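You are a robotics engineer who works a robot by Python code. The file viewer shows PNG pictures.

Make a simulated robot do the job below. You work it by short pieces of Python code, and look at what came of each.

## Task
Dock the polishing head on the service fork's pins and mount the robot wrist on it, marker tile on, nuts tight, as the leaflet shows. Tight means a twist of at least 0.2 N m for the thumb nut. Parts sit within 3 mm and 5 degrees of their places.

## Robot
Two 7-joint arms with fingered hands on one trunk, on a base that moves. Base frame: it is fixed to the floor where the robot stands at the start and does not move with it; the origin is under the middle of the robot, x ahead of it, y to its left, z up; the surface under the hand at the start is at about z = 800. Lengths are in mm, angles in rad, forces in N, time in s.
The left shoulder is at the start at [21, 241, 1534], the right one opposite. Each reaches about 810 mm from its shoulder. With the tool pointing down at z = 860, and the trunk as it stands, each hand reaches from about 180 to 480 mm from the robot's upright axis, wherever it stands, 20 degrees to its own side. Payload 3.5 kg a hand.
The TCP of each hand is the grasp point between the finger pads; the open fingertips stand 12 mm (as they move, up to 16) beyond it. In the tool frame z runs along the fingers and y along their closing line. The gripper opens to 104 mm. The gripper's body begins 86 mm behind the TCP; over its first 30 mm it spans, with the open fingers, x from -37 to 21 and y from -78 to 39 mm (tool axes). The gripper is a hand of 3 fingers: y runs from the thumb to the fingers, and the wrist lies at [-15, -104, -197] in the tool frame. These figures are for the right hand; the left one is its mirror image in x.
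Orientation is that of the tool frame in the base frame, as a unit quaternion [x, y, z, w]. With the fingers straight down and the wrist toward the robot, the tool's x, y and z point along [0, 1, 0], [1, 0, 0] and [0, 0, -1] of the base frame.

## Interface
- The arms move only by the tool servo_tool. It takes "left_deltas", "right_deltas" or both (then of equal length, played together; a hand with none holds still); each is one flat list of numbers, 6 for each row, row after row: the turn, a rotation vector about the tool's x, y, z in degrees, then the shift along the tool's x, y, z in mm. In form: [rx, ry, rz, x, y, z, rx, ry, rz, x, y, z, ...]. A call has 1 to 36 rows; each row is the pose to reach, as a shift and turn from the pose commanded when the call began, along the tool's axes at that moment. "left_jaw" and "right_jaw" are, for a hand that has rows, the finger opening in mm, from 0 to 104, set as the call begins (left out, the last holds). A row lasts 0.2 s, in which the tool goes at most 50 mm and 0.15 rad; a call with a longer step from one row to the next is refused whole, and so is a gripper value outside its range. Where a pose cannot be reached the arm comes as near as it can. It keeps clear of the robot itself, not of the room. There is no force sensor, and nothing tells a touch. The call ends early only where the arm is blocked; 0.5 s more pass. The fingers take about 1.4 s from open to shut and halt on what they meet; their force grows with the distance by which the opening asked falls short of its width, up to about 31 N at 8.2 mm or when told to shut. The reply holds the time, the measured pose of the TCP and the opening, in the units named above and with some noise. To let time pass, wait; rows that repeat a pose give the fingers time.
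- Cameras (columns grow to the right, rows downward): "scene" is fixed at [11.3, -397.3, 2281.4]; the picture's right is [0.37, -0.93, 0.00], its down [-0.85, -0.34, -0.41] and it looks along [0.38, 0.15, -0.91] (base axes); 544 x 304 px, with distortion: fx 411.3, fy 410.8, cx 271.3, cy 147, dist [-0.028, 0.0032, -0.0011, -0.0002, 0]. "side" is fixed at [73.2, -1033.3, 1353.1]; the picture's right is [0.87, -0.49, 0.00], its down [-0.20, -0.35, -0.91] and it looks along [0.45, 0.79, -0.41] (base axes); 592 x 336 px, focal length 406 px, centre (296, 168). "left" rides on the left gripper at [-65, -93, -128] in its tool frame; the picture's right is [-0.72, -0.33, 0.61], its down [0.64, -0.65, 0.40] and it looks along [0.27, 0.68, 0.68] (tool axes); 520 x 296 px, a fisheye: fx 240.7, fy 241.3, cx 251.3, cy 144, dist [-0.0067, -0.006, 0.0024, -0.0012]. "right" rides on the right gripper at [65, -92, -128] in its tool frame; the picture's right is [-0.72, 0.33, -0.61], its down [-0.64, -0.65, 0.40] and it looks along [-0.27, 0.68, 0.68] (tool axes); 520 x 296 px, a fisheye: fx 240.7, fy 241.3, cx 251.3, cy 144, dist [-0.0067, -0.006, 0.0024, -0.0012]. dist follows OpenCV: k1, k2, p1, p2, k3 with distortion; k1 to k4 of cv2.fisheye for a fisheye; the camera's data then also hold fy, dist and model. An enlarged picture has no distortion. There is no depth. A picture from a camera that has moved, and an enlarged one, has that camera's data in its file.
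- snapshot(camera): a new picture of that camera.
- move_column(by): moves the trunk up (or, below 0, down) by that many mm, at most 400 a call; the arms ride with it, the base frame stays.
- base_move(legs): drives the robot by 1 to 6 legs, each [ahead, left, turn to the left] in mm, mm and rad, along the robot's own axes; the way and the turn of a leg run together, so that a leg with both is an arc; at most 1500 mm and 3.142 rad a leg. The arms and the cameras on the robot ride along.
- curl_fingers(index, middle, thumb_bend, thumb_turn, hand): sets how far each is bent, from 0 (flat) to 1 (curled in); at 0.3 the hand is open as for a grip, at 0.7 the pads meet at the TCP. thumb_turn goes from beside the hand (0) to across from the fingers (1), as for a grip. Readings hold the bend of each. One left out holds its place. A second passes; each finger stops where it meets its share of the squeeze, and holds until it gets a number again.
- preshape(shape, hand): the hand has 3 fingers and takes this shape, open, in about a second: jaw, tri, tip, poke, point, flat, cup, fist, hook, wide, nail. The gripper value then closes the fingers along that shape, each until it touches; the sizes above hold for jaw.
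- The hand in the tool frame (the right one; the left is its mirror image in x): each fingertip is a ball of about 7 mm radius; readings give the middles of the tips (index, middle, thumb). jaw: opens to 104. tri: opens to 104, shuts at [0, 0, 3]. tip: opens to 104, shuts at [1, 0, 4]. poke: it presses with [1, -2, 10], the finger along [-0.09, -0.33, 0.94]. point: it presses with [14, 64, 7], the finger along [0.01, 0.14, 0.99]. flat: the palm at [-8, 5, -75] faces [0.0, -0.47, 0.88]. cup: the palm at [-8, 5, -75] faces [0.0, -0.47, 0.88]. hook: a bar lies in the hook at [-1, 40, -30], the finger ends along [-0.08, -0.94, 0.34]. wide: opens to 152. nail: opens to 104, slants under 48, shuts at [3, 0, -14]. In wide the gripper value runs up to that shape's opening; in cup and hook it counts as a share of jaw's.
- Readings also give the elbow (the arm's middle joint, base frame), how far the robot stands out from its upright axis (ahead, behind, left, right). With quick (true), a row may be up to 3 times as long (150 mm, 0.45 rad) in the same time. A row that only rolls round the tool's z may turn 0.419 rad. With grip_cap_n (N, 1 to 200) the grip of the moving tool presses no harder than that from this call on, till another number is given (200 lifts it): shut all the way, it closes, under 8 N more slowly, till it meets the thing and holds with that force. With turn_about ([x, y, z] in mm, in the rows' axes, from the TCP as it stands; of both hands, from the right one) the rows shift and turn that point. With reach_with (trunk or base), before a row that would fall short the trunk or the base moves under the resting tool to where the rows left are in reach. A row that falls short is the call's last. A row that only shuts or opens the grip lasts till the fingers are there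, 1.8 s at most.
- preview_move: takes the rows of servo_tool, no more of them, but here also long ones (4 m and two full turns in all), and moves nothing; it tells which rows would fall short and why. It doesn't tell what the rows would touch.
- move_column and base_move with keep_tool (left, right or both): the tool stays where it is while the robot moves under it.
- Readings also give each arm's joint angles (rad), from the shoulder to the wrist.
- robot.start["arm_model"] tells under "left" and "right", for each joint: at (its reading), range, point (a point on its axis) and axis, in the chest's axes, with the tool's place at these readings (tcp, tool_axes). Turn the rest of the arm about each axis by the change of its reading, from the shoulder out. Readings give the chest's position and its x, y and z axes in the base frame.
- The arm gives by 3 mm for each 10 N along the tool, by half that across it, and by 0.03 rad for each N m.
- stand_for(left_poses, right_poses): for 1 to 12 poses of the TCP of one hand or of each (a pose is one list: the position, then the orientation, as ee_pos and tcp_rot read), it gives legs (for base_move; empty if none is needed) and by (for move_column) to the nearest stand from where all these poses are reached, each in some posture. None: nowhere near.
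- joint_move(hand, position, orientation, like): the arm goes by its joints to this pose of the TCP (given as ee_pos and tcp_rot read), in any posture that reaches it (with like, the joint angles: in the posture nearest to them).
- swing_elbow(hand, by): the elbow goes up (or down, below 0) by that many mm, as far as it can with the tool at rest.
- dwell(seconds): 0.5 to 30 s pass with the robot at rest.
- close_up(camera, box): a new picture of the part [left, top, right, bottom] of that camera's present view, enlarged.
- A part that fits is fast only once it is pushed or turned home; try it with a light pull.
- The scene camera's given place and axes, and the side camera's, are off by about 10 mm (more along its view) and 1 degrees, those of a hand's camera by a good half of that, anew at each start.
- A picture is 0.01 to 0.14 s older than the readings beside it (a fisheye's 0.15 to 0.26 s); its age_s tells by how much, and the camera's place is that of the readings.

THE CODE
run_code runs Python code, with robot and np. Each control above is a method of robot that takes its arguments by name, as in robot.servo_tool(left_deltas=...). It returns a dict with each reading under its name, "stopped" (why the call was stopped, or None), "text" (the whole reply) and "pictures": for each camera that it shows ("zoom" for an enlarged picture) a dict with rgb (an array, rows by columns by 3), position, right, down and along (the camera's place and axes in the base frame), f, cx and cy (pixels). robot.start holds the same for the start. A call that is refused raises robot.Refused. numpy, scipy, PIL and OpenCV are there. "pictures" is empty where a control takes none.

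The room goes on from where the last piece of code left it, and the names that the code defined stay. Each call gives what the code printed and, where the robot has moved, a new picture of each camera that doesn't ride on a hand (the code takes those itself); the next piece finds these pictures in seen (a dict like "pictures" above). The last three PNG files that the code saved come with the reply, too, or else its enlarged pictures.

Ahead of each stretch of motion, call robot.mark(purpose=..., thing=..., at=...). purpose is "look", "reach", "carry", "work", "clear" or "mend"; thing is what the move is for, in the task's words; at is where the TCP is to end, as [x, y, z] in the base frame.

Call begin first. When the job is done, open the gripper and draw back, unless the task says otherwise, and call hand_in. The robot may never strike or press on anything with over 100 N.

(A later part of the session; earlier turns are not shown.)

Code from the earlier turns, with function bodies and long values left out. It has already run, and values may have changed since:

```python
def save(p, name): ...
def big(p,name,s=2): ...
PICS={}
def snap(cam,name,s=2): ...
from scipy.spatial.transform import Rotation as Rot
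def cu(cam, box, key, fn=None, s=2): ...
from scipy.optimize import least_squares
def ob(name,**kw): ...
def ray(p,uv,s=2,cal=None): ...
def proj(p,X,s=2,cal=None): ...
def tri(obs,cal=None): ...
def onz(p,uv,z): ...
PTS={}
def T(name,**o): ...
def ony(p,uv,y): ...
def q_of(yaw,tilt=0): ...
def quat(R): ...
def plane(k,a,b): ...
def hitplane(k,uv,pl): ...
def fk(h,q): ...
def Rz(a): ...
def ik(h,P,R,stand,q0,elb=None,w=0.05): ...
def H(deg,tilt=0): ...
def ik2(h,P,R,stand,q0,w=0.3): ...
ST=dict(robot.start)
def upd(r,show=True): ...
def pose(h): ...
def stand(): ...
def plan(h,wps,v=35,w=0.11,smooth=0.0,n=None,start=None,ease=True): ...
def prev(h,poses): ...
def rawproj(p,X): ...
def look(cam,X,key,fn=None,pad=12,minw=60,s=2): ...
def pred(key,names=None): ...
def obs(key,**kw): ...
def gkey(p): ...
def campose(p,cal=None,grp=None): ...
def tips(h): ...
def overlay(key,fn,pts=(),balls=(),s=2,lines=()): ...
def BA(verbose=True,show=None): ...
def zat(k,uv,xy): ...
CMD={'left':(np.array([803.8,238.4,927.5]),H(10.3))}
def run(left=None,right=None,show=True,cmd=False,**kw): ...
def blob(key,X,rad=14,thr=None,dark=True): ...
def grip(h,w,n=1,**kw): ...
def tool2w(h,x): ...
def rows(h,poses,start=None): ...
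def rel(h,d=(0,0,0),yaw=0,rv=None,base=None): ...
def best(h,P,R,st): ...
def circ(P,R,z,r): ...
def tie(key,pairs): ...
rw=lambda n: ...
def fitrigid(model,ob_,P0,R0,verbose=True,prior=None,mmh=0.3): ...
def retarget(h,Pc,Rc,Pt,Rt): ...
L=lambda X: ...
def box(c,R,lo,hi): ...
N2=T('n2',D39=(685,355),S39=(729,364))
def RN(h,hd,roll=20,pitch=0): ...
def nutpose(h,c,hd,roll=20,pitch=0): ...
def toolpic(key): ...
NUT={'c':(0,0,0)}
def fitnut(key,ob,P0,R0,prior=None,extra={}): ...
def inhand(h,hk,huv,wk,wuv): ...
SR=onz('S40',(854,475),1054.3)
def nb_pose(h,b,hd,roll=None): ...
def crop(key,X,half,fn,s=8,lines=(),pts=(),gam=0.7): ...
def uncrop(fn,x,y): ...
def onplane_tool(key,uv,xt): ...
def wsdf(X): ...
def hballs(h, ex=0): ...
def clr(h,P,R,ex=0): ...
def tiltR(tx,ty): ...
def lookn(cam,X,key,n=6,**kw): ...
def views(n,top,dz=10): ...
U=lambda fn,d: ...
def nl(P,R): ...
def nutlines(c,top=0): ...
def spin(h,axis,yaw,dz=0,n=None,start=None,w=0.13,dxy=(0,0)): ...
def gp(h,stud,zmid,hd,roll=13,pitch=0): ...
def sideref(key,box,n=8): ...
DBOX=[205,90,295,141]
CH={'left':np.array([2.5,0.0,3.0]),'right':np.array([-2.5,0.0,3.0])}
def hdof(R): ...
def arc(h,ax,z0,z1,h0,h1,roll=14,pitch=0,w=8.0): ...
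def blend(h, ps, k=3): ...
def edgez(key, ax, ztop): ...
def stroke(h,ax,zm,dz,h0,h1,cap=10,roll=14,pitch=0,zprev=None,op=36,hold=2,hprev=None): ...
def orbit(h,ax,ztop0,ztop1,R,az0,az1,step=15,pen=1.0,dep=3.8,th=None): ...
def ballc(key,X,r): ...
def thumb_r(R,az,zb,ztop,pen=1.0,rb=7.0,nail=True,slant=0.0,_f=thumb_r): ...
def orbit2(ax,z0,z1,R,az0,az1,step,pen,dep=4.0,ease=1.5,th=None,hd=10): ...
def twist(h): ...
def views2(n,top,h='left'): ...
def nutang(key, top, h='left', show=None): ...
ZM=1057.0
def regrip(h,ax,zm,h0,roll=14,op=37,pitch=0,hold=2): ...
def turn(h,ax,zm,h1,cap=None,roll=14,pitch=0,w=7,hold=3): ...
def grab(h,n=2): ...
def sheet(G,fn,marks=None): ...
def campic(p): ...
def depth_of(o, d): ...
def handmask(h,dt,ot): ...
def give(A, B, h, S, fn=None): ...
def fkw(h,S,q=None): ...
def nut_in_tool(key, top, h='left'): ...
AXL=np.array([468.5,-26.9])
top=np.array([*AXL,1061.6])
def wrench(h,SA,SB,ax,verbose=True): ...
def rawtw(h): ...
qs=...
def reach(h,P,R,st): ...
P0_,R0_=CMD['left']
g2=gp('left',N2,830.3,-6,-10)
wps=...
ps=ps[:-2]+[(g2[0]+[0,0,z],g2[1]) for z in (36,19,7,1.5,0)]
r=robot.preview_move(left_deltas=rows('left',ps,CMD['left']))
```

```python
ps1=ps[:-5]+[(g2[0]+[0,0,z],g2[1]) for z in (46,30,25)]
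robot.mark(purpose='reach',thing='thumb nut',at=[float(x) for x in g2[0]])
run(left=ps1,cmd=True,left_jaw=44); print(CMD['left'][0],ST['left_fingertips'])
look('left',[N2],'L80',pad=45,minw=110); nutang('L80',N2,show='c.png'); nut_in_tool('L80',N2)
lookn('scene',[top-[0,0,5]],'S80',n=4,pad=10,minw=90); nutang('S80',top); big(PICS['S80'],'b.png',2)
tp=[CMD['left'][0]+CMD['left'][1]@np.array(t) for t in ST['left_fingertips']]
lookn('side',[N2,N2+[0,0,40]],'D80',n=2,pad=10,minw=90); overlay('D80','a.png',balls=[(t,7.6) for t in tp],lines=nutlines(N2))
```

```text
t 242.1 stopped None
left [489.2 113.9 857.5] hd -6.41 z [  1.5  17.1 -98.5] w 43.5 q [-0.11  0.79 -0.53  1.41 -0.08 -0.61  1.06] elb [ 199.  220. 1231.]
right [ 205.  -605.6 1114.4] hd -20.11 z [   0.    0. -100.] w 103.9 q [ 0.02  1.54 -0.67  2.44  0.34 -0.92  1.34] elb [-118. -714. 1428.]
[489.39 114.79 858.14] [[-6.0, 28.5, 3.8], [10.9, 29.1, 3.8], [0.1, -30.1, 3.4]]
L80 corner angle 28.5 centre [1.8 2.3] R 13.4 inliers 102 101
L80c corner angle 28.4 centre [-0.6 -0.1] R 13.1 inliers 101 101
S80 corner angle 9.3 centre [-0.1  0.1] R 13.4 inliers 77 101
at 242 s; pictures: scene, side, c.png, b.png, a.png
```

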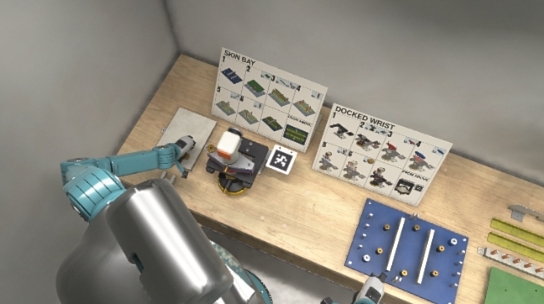

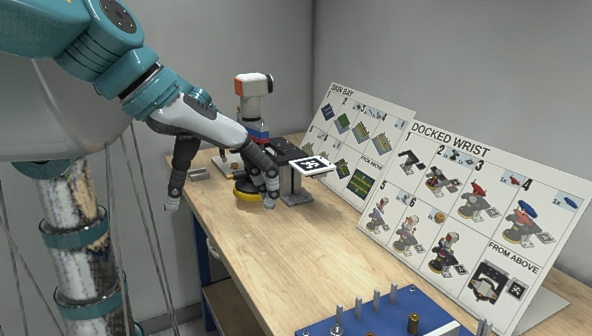

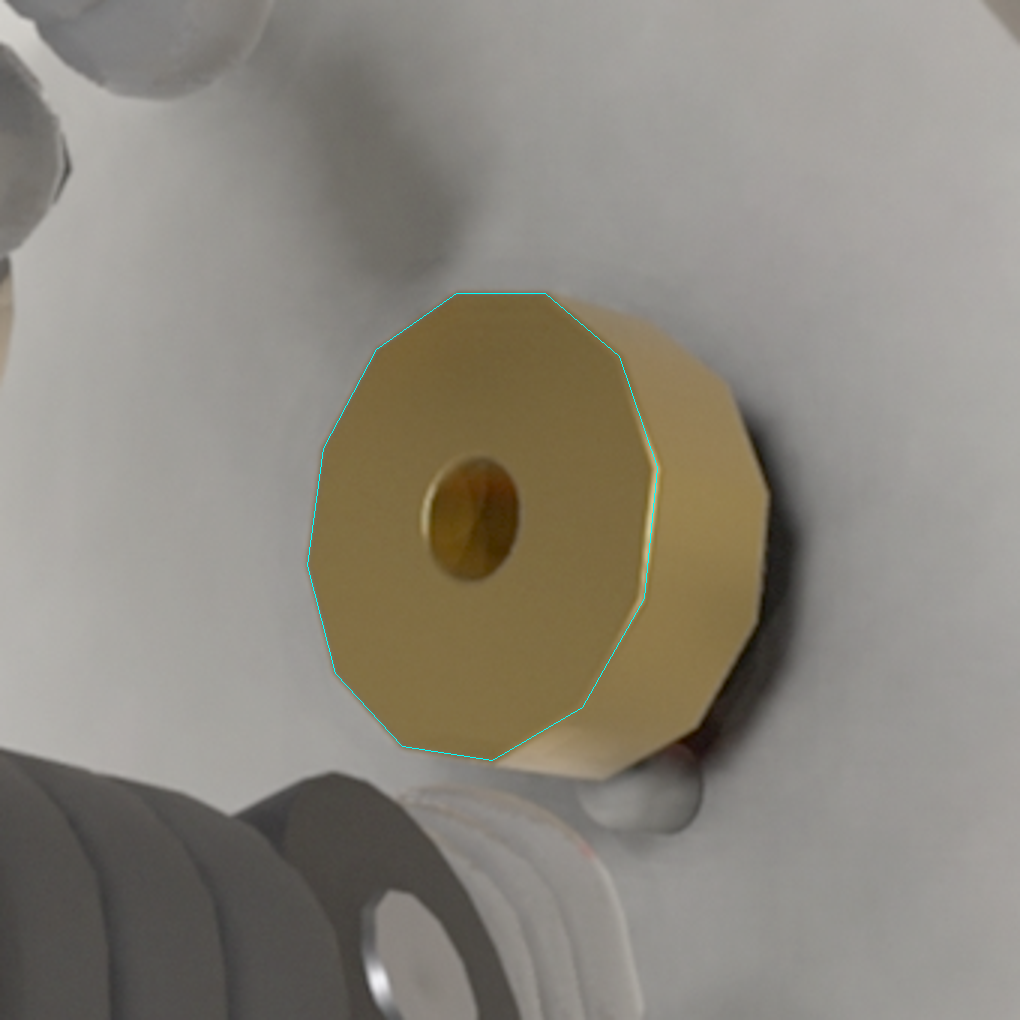

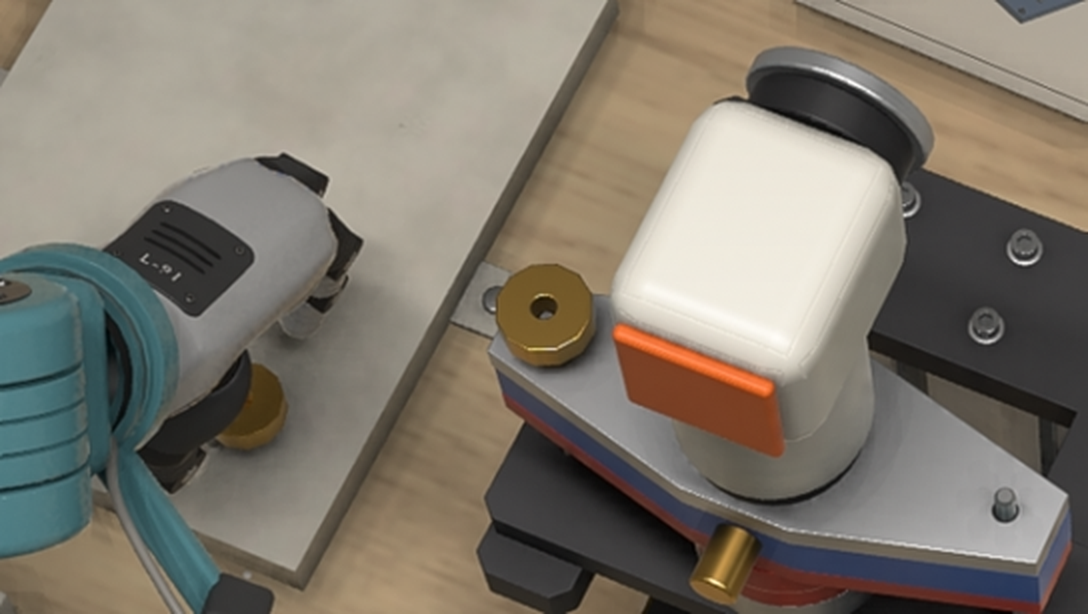

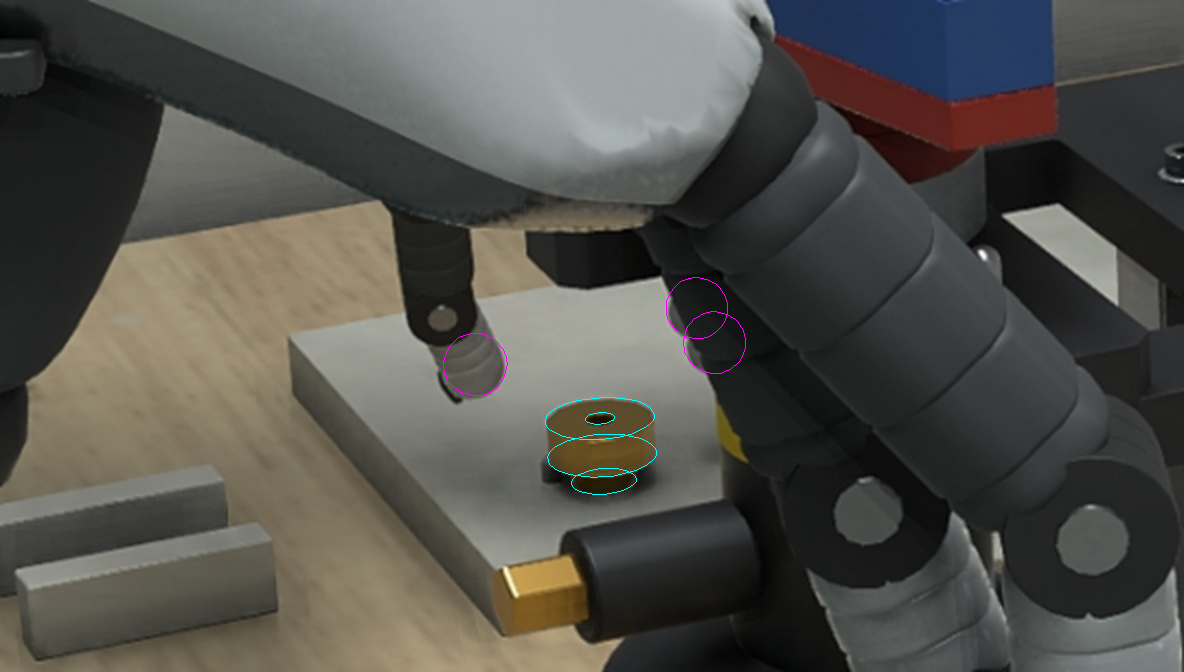

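```python
CMD['left']=(CMD['left'][0]+[0.3,0,-0.3],CMD['left'][1])
robot.mark(purpose='reach',thing='thumb nut',at=[float(x) for x in g2[0]])
run(left=[(g2[0]+[0,0,z],g2[1]) for z in (19,9,2.5,0)],cmd=True,show=False)
look('left',[N2],'L81',pad=45,minw=110); nut_in_tool('L81',N2)
r=robot.servo_tool(left_deltas=[0.]*12,left_jaw=0,grip_cap_n=8); upd(r); print(ST['left_fingertips'])
look('left',[N2],'L82',pad=45,minw=110); nut_in_tool('L82',N2); crop('L82',N2,170,'c.png',s=3,gam=.6)
lookn('scene',[SR],'S82',pad=10,minw=80); lookn('side',[SR],'D82',pad=10,minw=80)
crop('S82',SR-[0,0,4],30,'b.png',s=15,gam=.8,pts=[SR],lines=[circ(SR,np.eye(3),0,2.4),circ(SR,np.eye(3),-9.5,3)]); crop('D82',SR-[0,0,4],30,'a.png',s=15,gam=.8,pts=[SR],lines=[circ(SR,np.eye(3),0,2.4),circ(SR,np.eye(3),-9.5,3)])
```

```text
L81c corner angle 28.6 centre [ 0.1 -0.4] R 13.3 inliers 100 101
t 244.9 stopped None
left [488.4 115.1 833.1] hd -6.41 z [  1.5  17.1 -98.5] w 18.0 q [-0.07  0.73 -0.55  1.28 -0.14 -0.55  1.09] elb [ 201.  204. 1216.]
right [ 205.1 -605.6 1114.4] hd -20.11 z [   0.    0. -100.] w 103.9 q [ 0.02  1.55 -0.66  2.44  0.34 -0.92  1.34] elb [-118. -714. 1428.]
[[-5.9, 15.2, 3.4], [11.7, 15.8, 3.1], [0.1, -19.4, 2.9]]
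L82c corner angle 28.1 centre [-1.4  1.3] R 13.3 inliers 75 101
at 245 s; pictures: scene, side, c.png, b.png, a.png
```

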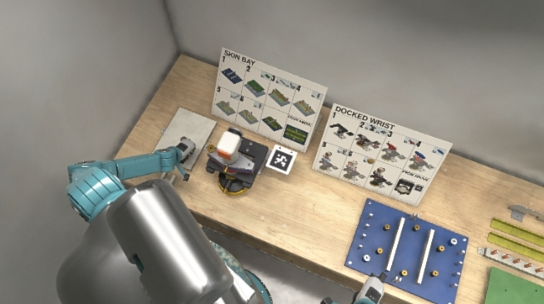

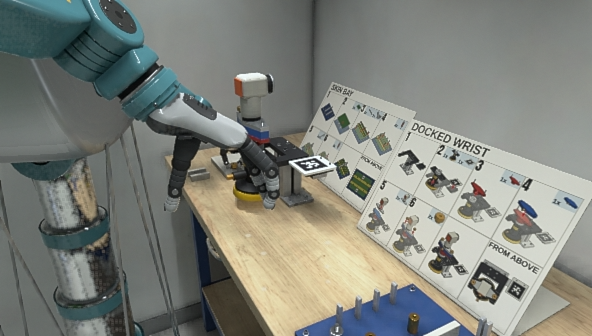

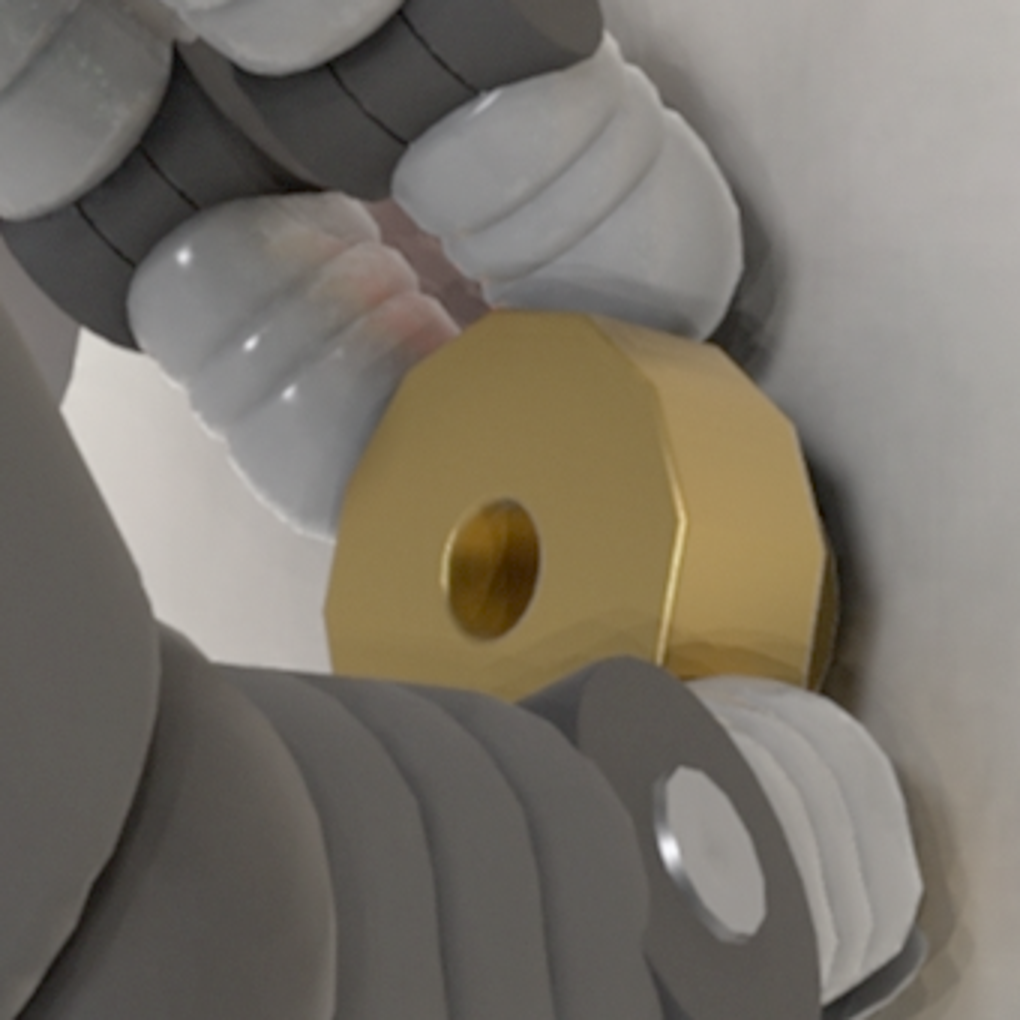

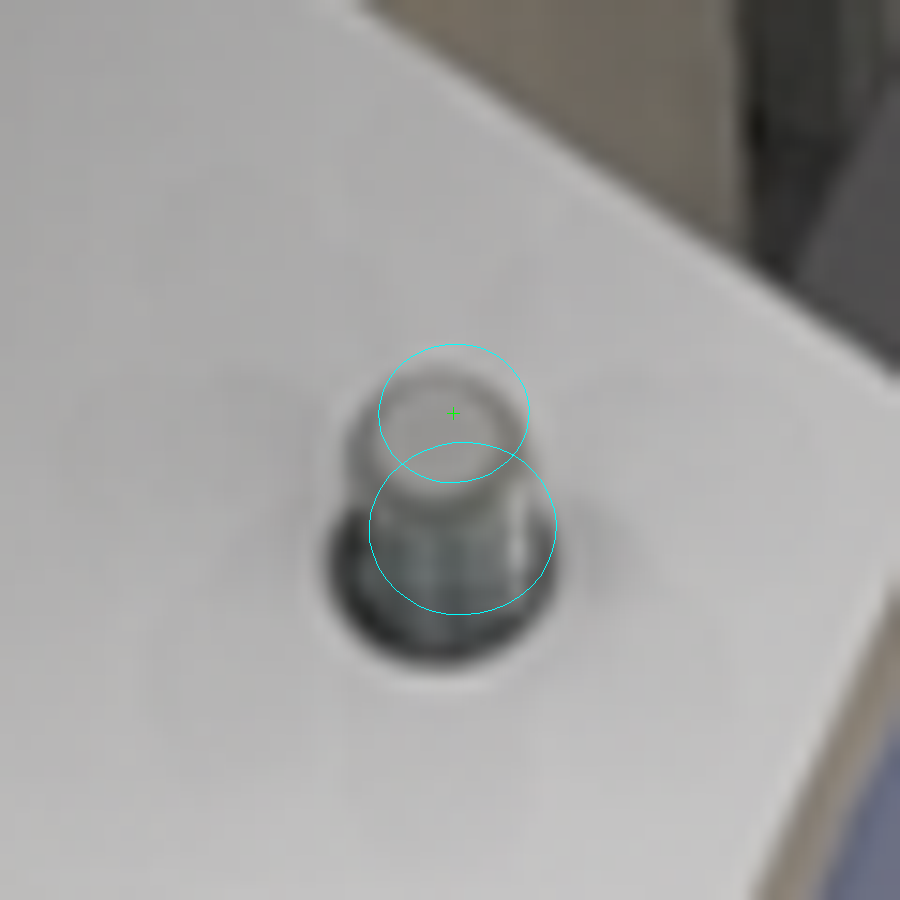

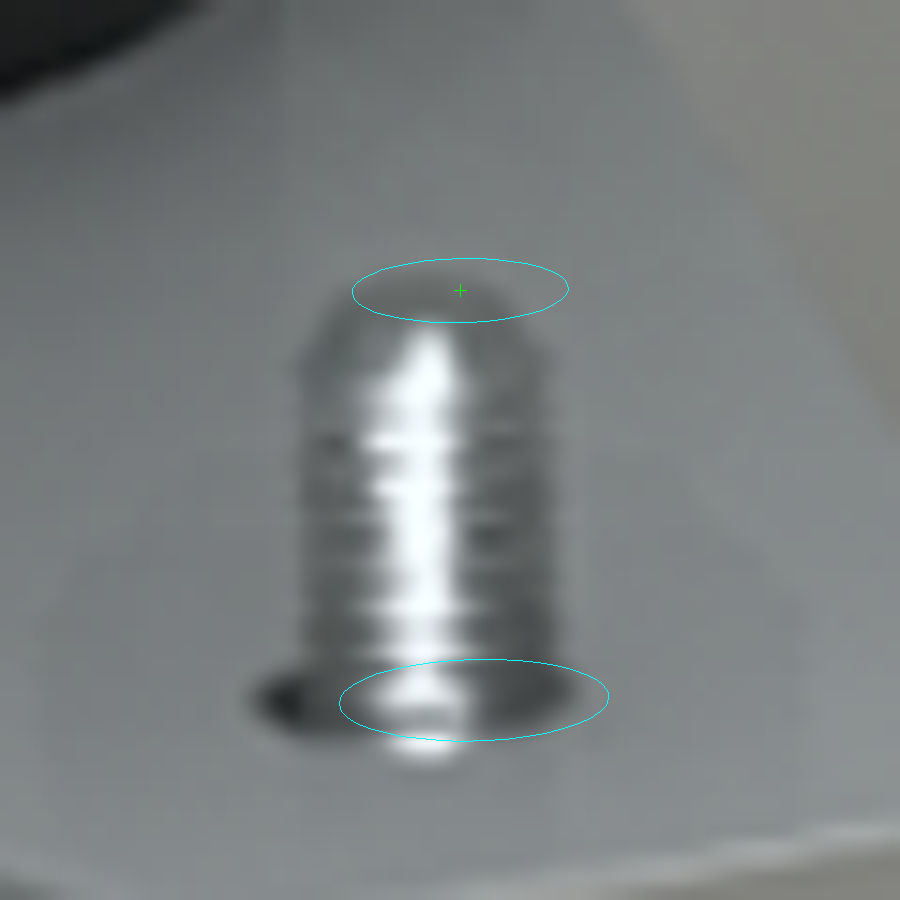

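```python
SRn=T('SR',S82=uncrop('b.png',437,433),D82=uncrop('a.png',421,293))
obL=U('c.png',dict(c=(492,569),t0=(684,520),t1=(657,392),t2=(590,316),t3=(494,310),t4=(408,372),t5=(346,484),t6=(324,612),b0=(826,554),b1=(795,425),b2=(719,347)))
P,R=pose('left'); Pn,Rn=fitnut('L82',obL,N2,np.eye(3))
NUT2={k:(v[0],v[1],v[2]*0.93) for k,v in NUT.items()}
Pt_,Rt_=fitrigid(NUT2,{toolpic('L82'):obL},R.T@(Pn-P),R.T@Rn,mmh=0.1); print('world tilt',np.degrees((R@Rt_)[:2,2]))
hov=gp('left',SRn,1054.3+12.8+12,-2,-10)
def trial(wps,v=36):
    ps=plan('left',wps,v=v,w=0.11,smooth=0.5,start=CMD['left']); q=np.array(ST['left_joint angles']); out=[]
    for P,R in ps:
        q,e,pts_,m=ik2('left',P,R,stand(),q); out.append((*P.round().astype(int).tolist(),float(clr('left',P,R)[0]),round(float(wsdf(P-[0,0,10]).min()-16),1),round(float(m),2)))
    print(out); r=robot.preview_move(left_deltas=rows('left',ps,CMD['left'])); print(r['text']); return ps
Rc=RN('left',-6,-10)
psA=trial([(np.array([489,115,1000.]),Rc),(np.array([485,60,1160.]),Rc),(np.array([478,-20,1205.]),Rc),(np.array([470,-178,1205.]),hov[1]),(hov[0]+[0,-10,70],hov[1]),hov])
```

```text
SR [ 466.43 -163.3  1054.31] {'S82': 0.0, 'D82': 0.1}
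P [489.19 120.24 834.09] yaw -124.10 up [-0.49  0.28] res 2.3 sd [0.53 0.56 0.32] [0.52 0.37 0.59]
   L82 {'c': [1.0, 0.0], 't0': [1.0, 1.0], 't1': [-1.0, -1.0], 't2': [-4.0, -0.0], 't3': [-0.0, 0.0], 't4': [0.0, -0.0], 't5': [1.0, -2.0], 't6': [-1.0, 0.0], 'b0': [1.0, -1.0], 'b1': [-1.0, 0.0], 'b2': [1.0, 3.0]}
P [ 3.78 -1.81 -1.3 ] yaw -151.77 up [10.47  0.15] res 0.9 sd [0.91 0.79 0.47] [0.55 0.82 1.1 ]
   L82t {'c': [1.0, 2.0], 't0': [2.0, 2.0], 't1': [0.0, -2.0], 't2': [-2.0, -2.0], 't3': [1.0, -1.0], 't4': [1.0, -1.0], 't5': [1.0, -2.0], 't6': [-1.0, 3.0], 'b0': [-2.0, -0.0], 'b1': [-2.0, -0.0], 'b2': [-0.0, 2.0]}
world tilt [0.45 0.58]
[(489, 115, 845, 134.4, 263.0, 1.06), (489, 115, 869, 123.0, 245.8, 1.02), (489, 115, 904, 112.0, 222.0, 0.89), (489, 115, 940, 109.4, 201.4, 0.75), (489, 115, 975, 99.8, 184.9, 0.63), (489, 111, 1010, 94.9, 169.8, 0.51), (488, 100, 1044, 86.0, 154.2, 0.4), (487, 88, 1077, 83.5, 142.4, 0.31), (486, 77, 1111, 92.3, 129.9, 0.23), (485, 64, 1144, 109.1, 117.3, 0.16), (483, 43, 1169, 95.5, 95.7, 0.11), (481, 13, 1187, 72.0, 68.6, 0.08), (478, -19, 1201, 52.2, 45.7, 0.08), (476, -54, 1205, 37.2, 25.6, 0.11), (475, -89, 1205, 35.5, 21.0, 0.16), (473, -124, 1205, 37.2, 21.5, 0.23), (471, -158, 1204, 44.0, 36.3, 0.31), (469, -176, 1186, 42.9, 41.1, 0.37), (467, -175, 1152, 32.7, 36.0, 0.4), (466, -171, 1117, 28.4, 31.7, 0.44), (466, -167, 1094, 25.8, 28.4, 0.45), (466, -166, 1082, 25.6, 26.7, 0.45)]
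every row is in reach
left fingertips at the last pose, as now bent (base frame): [[479.0, -170.0, 1077.0], [482.0, -153.0, 1081.0], [447.0, -163.0, 1080.0]]
at 245 s; pictures: scene, side
```

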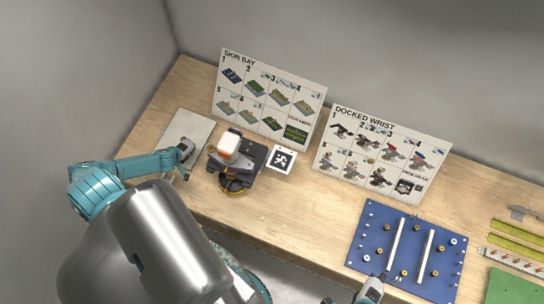

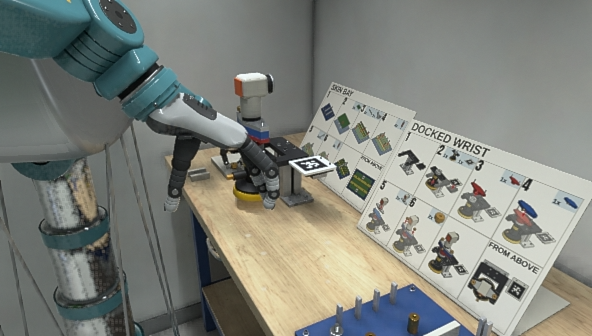

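```python
SR=SRn.copy(); NT=np.array([3.8,-1.8,-1.3]); Rh=RN('left',3,-10)
top2=np.array([SR[0],SR[1],1077.0]); hov=(top2-Rh@NT,Rh); Rm=RN('left',-4,-7,8)
P0_,Rc=CMD['left']
ps=[(P0_+[0,0,z],Rc) for z in (4,14)]
ps+=plan('left',[(np.array([492,115,1000.]),Rc),(np.array([500,62,1160.]),Rm),(np.array([500,-20,1203.]),Rm),(np.array([478,-180,1203.]),RN('left',0,-10,3)),(hov[0]+[0,-10,70],Rh),(hov[0]+[0,-2,12],Rh)],v=40,w=0.11,smooth=0.5,start=ps[-1],ease=False)
ps+=[(hov[0]+[0,0,3],Rh),hov]
q=np.array(ST['left_joint angles']); out=[]
for P,R in ps:
    q,e,pts_,m=ik2('left',P,R,stand(),q); out.append((*P.round().astype(int).tolist(),float(clr('left',P,R)[0]),round(float(wsdf(P-[0,0,10]).min()-16),1),round(float(m),2)))
print(out)
r=robot.preview_move(left_deltas=rows('left',ps,CMD['left'])); print(r['text'])
if 'every row' in r['text'] and min(o[4] for o in out)>15:
    robot.mark(purpose='carry',thing='thumb nut',at=[float(x) for x in hov[0]])
    run(left=ps,cmd=True); print(hov[0],ST['left_fingertips'])
    views(83,top2)
```

```text
[(489, 115, 837, 138.8, 268.9, 1.07), (489, 115, 847, 133.3, 261.4, 1.05), (490, 115, 886, 116.3, 234.1, 0.98), (491, 115, 924, 108.9, 210.1, 0.82), (491, 115, 963, 101.3, 190.4, 0.68), (492, 112, 1001, 95.1, 174.3, 0.55), (494, 102, 1038, 88.1, 157.9, 0.43), (496, 90, 1074, 83.9, 145.5, 0.33), (498, 78, 1111, 91.0, 131.4, 0.23), (499, 65, 1146, 105.9, 117.5, 0.15), (500, 39, 1171, 96.4, 92.5, 0.1), (500, 6, 1189, 70.0, 62.8, 0.08), (498, -30, 1201, 49.2, 37.3, 0.08), (493, -67, 1203, 33.5, 19.5, 0.12), (488, -106, 1203, 33.5, 19.0, 0.19), (483, -143, 1203, 38.5, 26.2, 0.27), (478, -172, 1194, 45.8, 41.8, 0.36), (472, -177, 1163, 34.7, 38.5, 0.42), (469, -174, 1125, 29.6, 34.9, 0.45), (468, -169, 1087, 24.9, 29.8, 0.45), (468, -167, 1078, 25.1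, 27.8, 0.45), (468, -167, 1075, 25.1, 27.8, 0.45)]
every row is in reach
left fingertips at the last pose, as now bent (base frame): [[482.0, -170.0, 1071.0], [483.0, -152.0, 1074.0], [449.0, -166.0, 1073.0]]
t 249.8 stopped None
left [ 467.3 -165.  1076. ] hd 2.93 z [ -0.9  17.6 -98.4] w 17.0 q [ 0.97  0.59 -1.5   1.97  0.38 -1.8   1.66] elb [ 384.   87. 1302.]
right [ 205.1 -605.6 1114.4] hd -20.11 z [   0.    0. -100.] w 103.9 q [ 0.02  1.55 -0.66  2.44  0.34 -0.92  1.34] elb [-118. -714. 1428.]
[ 468.41 -166.72 1075.06] [[-5.9, 13.3, 4.1], [10.9, 15.3, 4.4], [-0.9, -18.6, 3.0]]
at 250 s; pictures: scene, side, a.png, b.png, c.png
```

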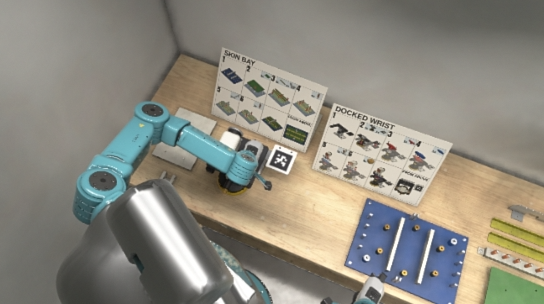

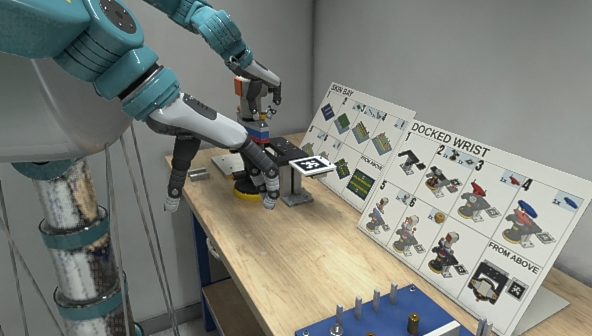

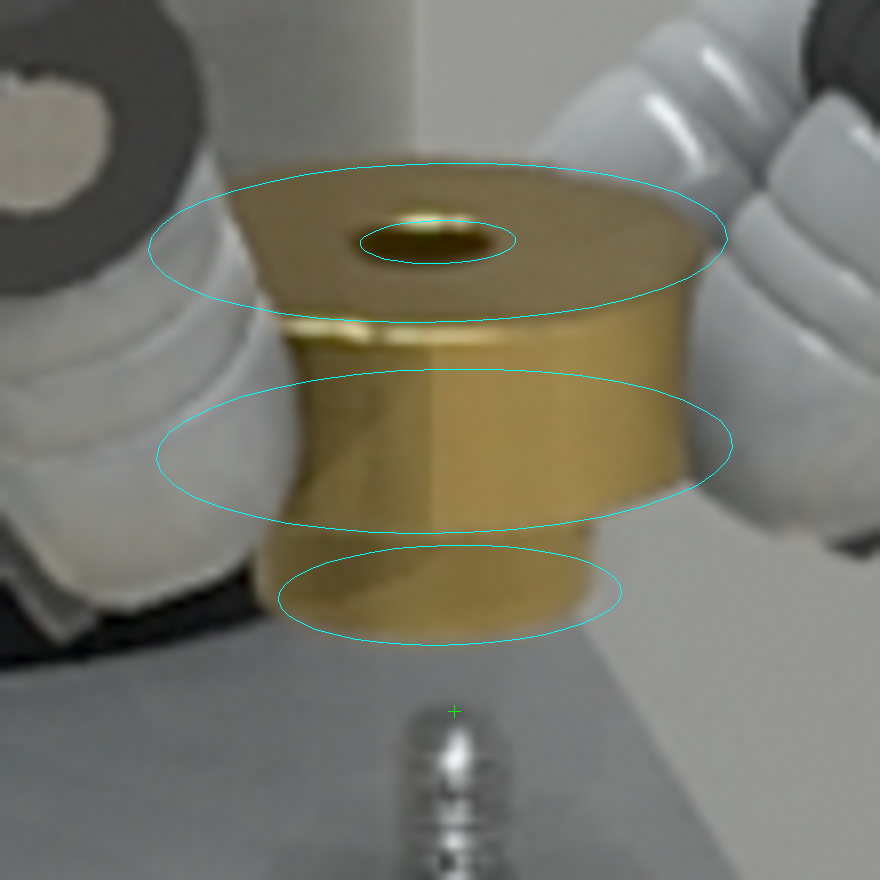

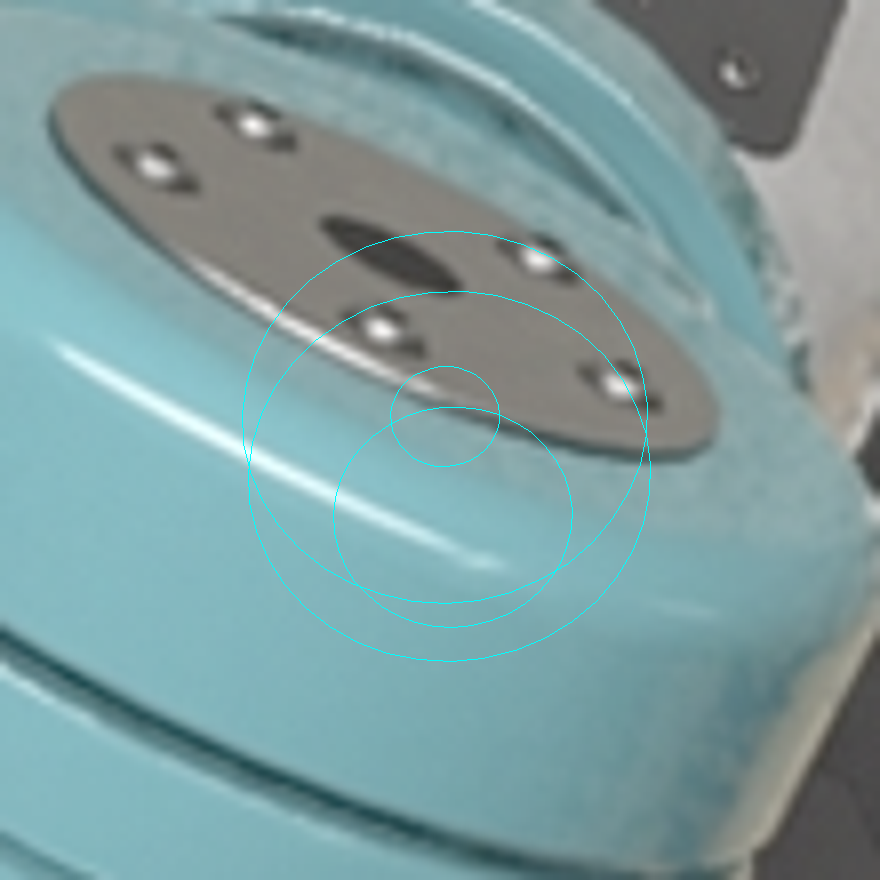

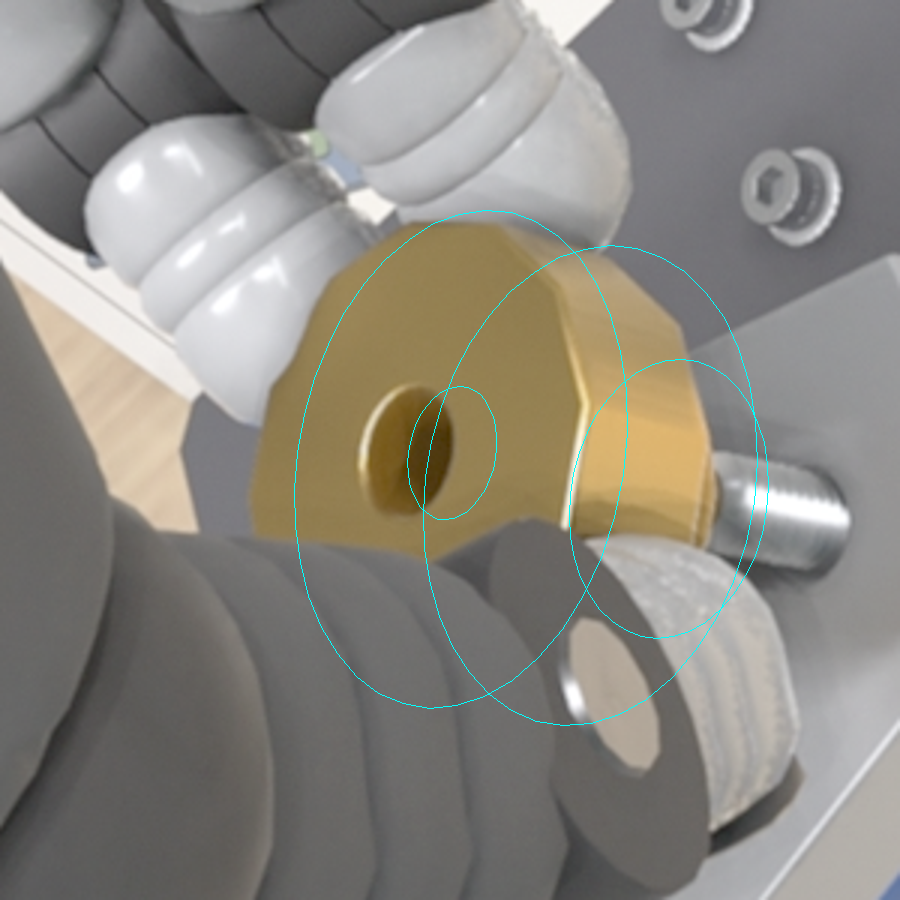

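```python
look('left',[top2,SR-[0,0,10]],'L84',pad=30,minw=90)
I=np.eye(3)
crop('L84',SR+[0,0,6],200,'c.png',s=3,gam=.7,lines=[circ(SR,I,0,2.0),circ(SR,I,-1.5,3),circ(SR,I,-9.5,3),circ(SR,I,-9.5,3.9)],pts=[PTS['s1'],PTS['s2'],PTS['s3'],PTS['s4']])
crop('L84',SR+[0,0,6],200,'b.png',s=3,gam=.7)
lookn('side',[SR+[0,0,10]],'D84',n=4,pad=10,minw=90); crop('D84',SR+[0,0,8],55,'a.png',s=8,gam=.7)
```

```text
at 250 s; pictures: c.png, b.png, a.png
```

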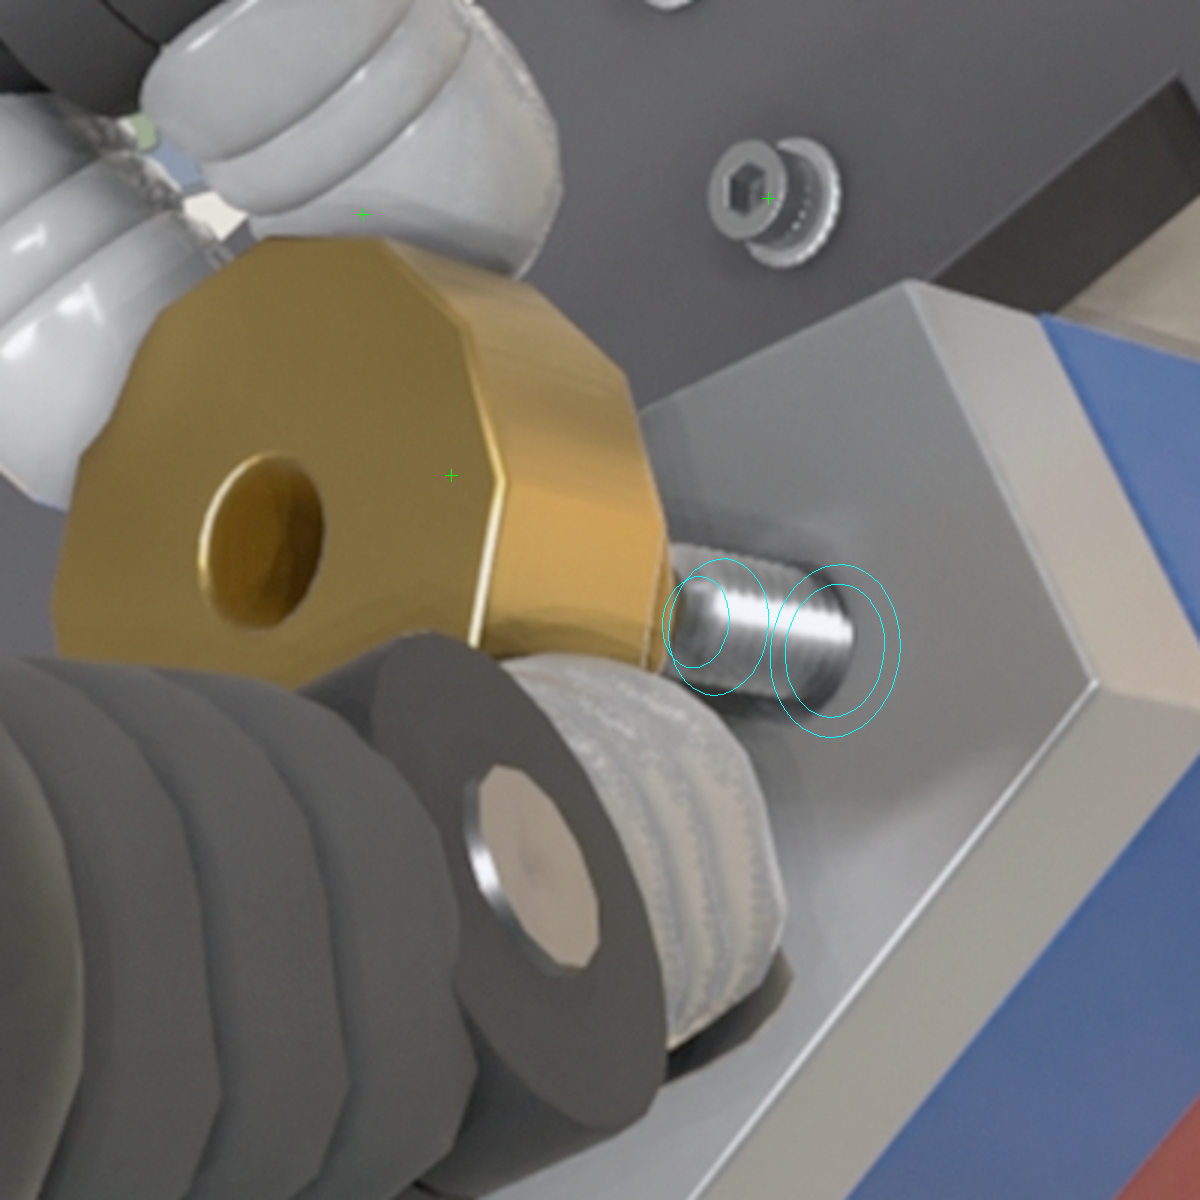

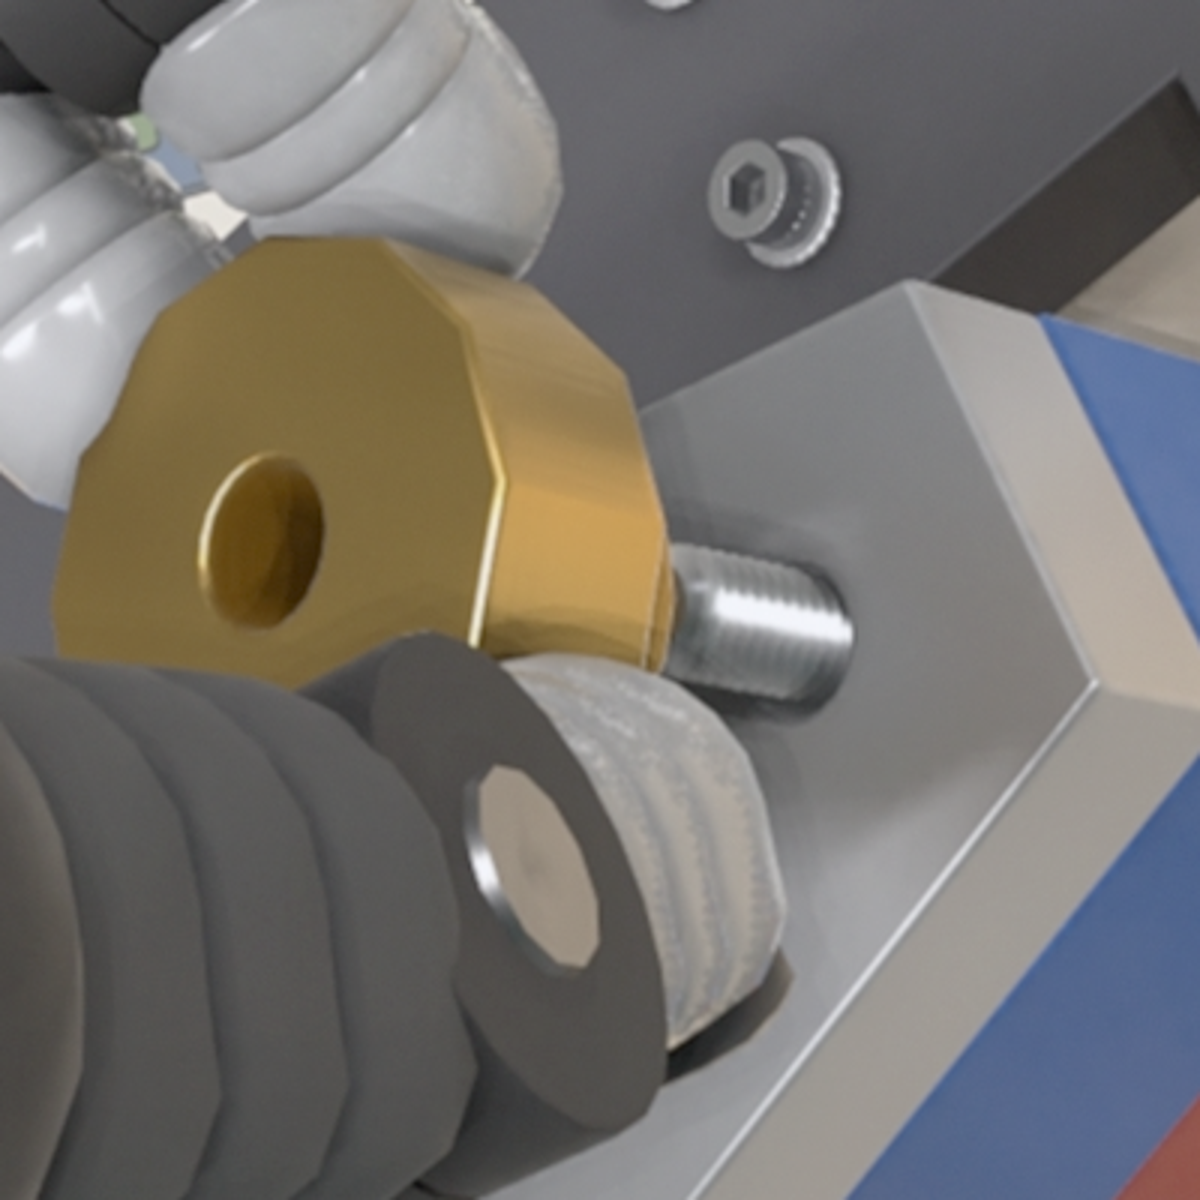

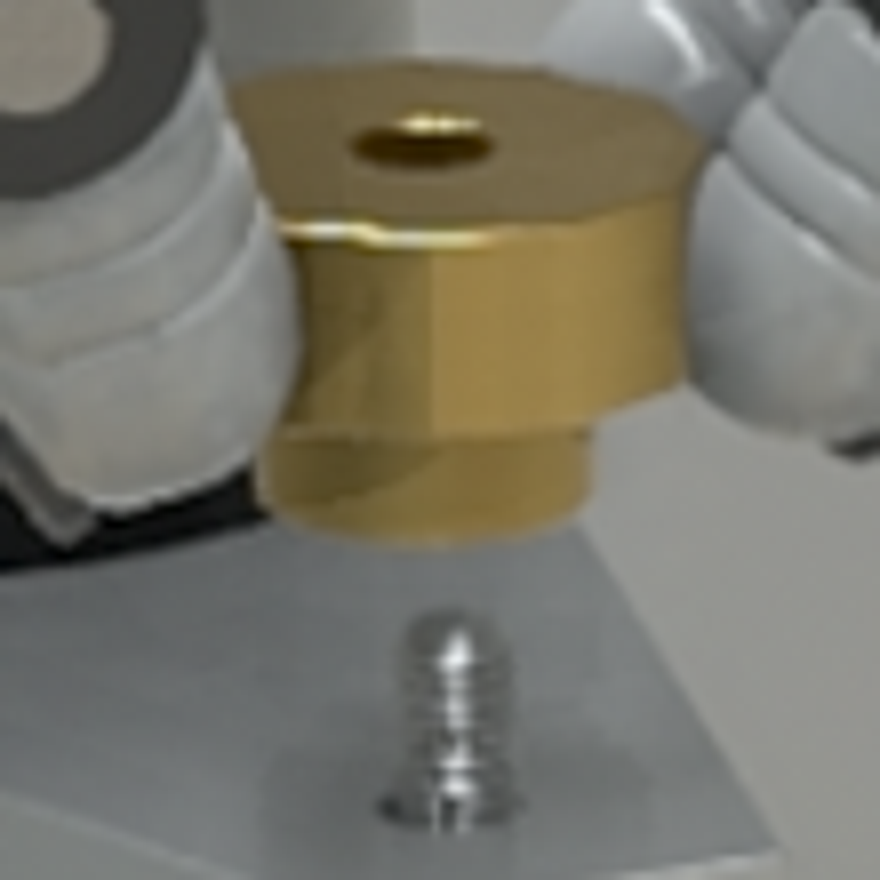

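```python
obL=U('b.png',dict(c=(262,540),t0=(502,480),t1=(467,325),t2=(386,240),t3=(272,238),t4=(162,314),t5=(82,452),t6=(52,606),b0=(667,527),b1=(626,377),b2=(531,285)))
NUT2['k']=(0,0,-16.6)
obD=U('a.png',dict(c=(424,143),k=(424,494)))
st_tip=uncrop('b.png',652,609); st_base=uncrop('b.png',835-44,650-13); sD=uncrop('a.png',454,614)
print('side stud pred',proj('D84',SR),sD)
Pn,Rn=fitnut('L84',obL,top2,np.eye(3))
def f(x):
    R=Rot.from_rotvec(x[:3]).as_matrix()@Rn; P=top2+x[3:6]; t=x[6:9]; r=[]
    for n,uv in obL.items(): r.extend((proj('L84',P+R@np.array(NUT2[n],float)-t)-uv)/2.0)
    for n,uv in obD.items(): r.extend((proj('D84',P+R@np.array(NUT2[n],float))-uv)/np.array([0.7,1.2]))
    r.extend((proj('L84',SR-t)-st_tip)/4); r.extend((proj('L84',SR-[0,0,9.5]-t)-st_base)/4); r.extend(t/2.5)
    return np.array(r)
s=least_squares(f,np.zeros(9),x_scale=[.01]*3+[1]*6); x=s.x; Rf=Rot.from_rotvec(x[:3]).as_matrix()@Rn; Pf=top2+x[3:6]
sd=np.sqrt(np.diag(np.linalg.inv(s.jac.T@s.jac)))
print('top',Pf-SR,'tilt',np.degrees(Rf[:2,2]),'bottom',Pf-16.6*Rf[:,2]-SR,'t',x[6:],'res',np.abs(s.fun).max().round(1),'sd',np.degrees(sd[:3]),sd[3:])
```

```text
side stud pred [597.01 393.26] [597. 393.]
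P [ 469.23 -159.53 1075.97] yaw -112.91 up [ 0.51 -2.91] res 3.1 sd [0.51 0.57 0.32] [0.46 0.45 0.58]
   L84 {'c': [3.0, 3.0], 't0': [1.0, -1.0], 't1': [-0.0, -0.0], 't2': [-5.0, -0.0], 't3': [-3.0, 0.0], 't4': [-1.0, 0.0], 't5': [1.0, -4.0], 't6': [-0.0, -1.0], 'b0': [-0.0, -1.0], 'b1': [0.0, 0.0], 'b2': [4.0, 6.0]}
top [-0.16  1.05 22.37] tilt [ 1.39 -2.26] bottom [-0.57  1.7   5.78] t [-1.25 -0.99 -1.35] res 2.5 sd [0.4  0.38 0.25] [0.2  0.34 0.23 0.37 0.44 0.5 ]
at 250 s; pictures: none, as the robot has not moved
```

```python
botn=Pf-16.6*Rf[:,2]; Rn0=tiltR(1.4,-2.2)
P0_,R0_=CMD['left']; Q=Rn0.T
def tgt(z): return (np.array([SR[0],SR[1],z])+Q@(P0_-botn),Q@R0_)
w1=tgt(1056.5); ps=plan('left',[w1],n=2,start=CMD['left'])+[tgt(z) for z in (1055,1053.5,1052.2)]
robot.mark(purpose='carry',thing='thumb nut',at=[float(x) for x in ps[-1][0]])
run(left=ps,cmd=True); print(ps[-1][0],ST['left_fingertips'])
top2=np.array([SR[0],SR[1],1052.2+16.6])
def nutlines(c,top=0): return [circ(c,np.eye(3),0,13.4),circ(c,np.eye(3),-9.5,13.4),circ(c,np.eye(3),-16.6,8),circ(c,np.eye(3),0,3.6)]
sideref('Ds0',DBOX,4); crop('Ds0',SR+[0,0,4],55,'a.png',s=8,gam=.7,lines=nutlines(top2))
look('left',[top2,SR-[0,0,10]],'L85',pad=30,minw=90); crop('L85',SR+[0,0,6],200,'b.png',s=2,gam=.7)
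```

```text
t 251.0 stopped None
left [ 467.8 -167.8 1069.3] hd 3.02 z [  1.1  13.3 -99.1] w 17.0 q [ 0.96  0.6  -1.52  1.98  0.35 -1.75  1.71] elb [ 382.   95. 1299.]
right [ 205.  -605.5 1114.4] hd -20.11 z [   0.    0. -100.] w 103.9 q [ 0.02  1.55 -0.66  2.44  0.34 -0.92  1.34] elb [-118. -714. 1428.]
[ 468.61 -167.84 1067.41] [[-5.9, 13.3, 4.1], [10.9, 15.3, 4.4], [-0.9, -18.6, 3.0]]
at 251 s; pictures: scene, side, a.png, b.png
```

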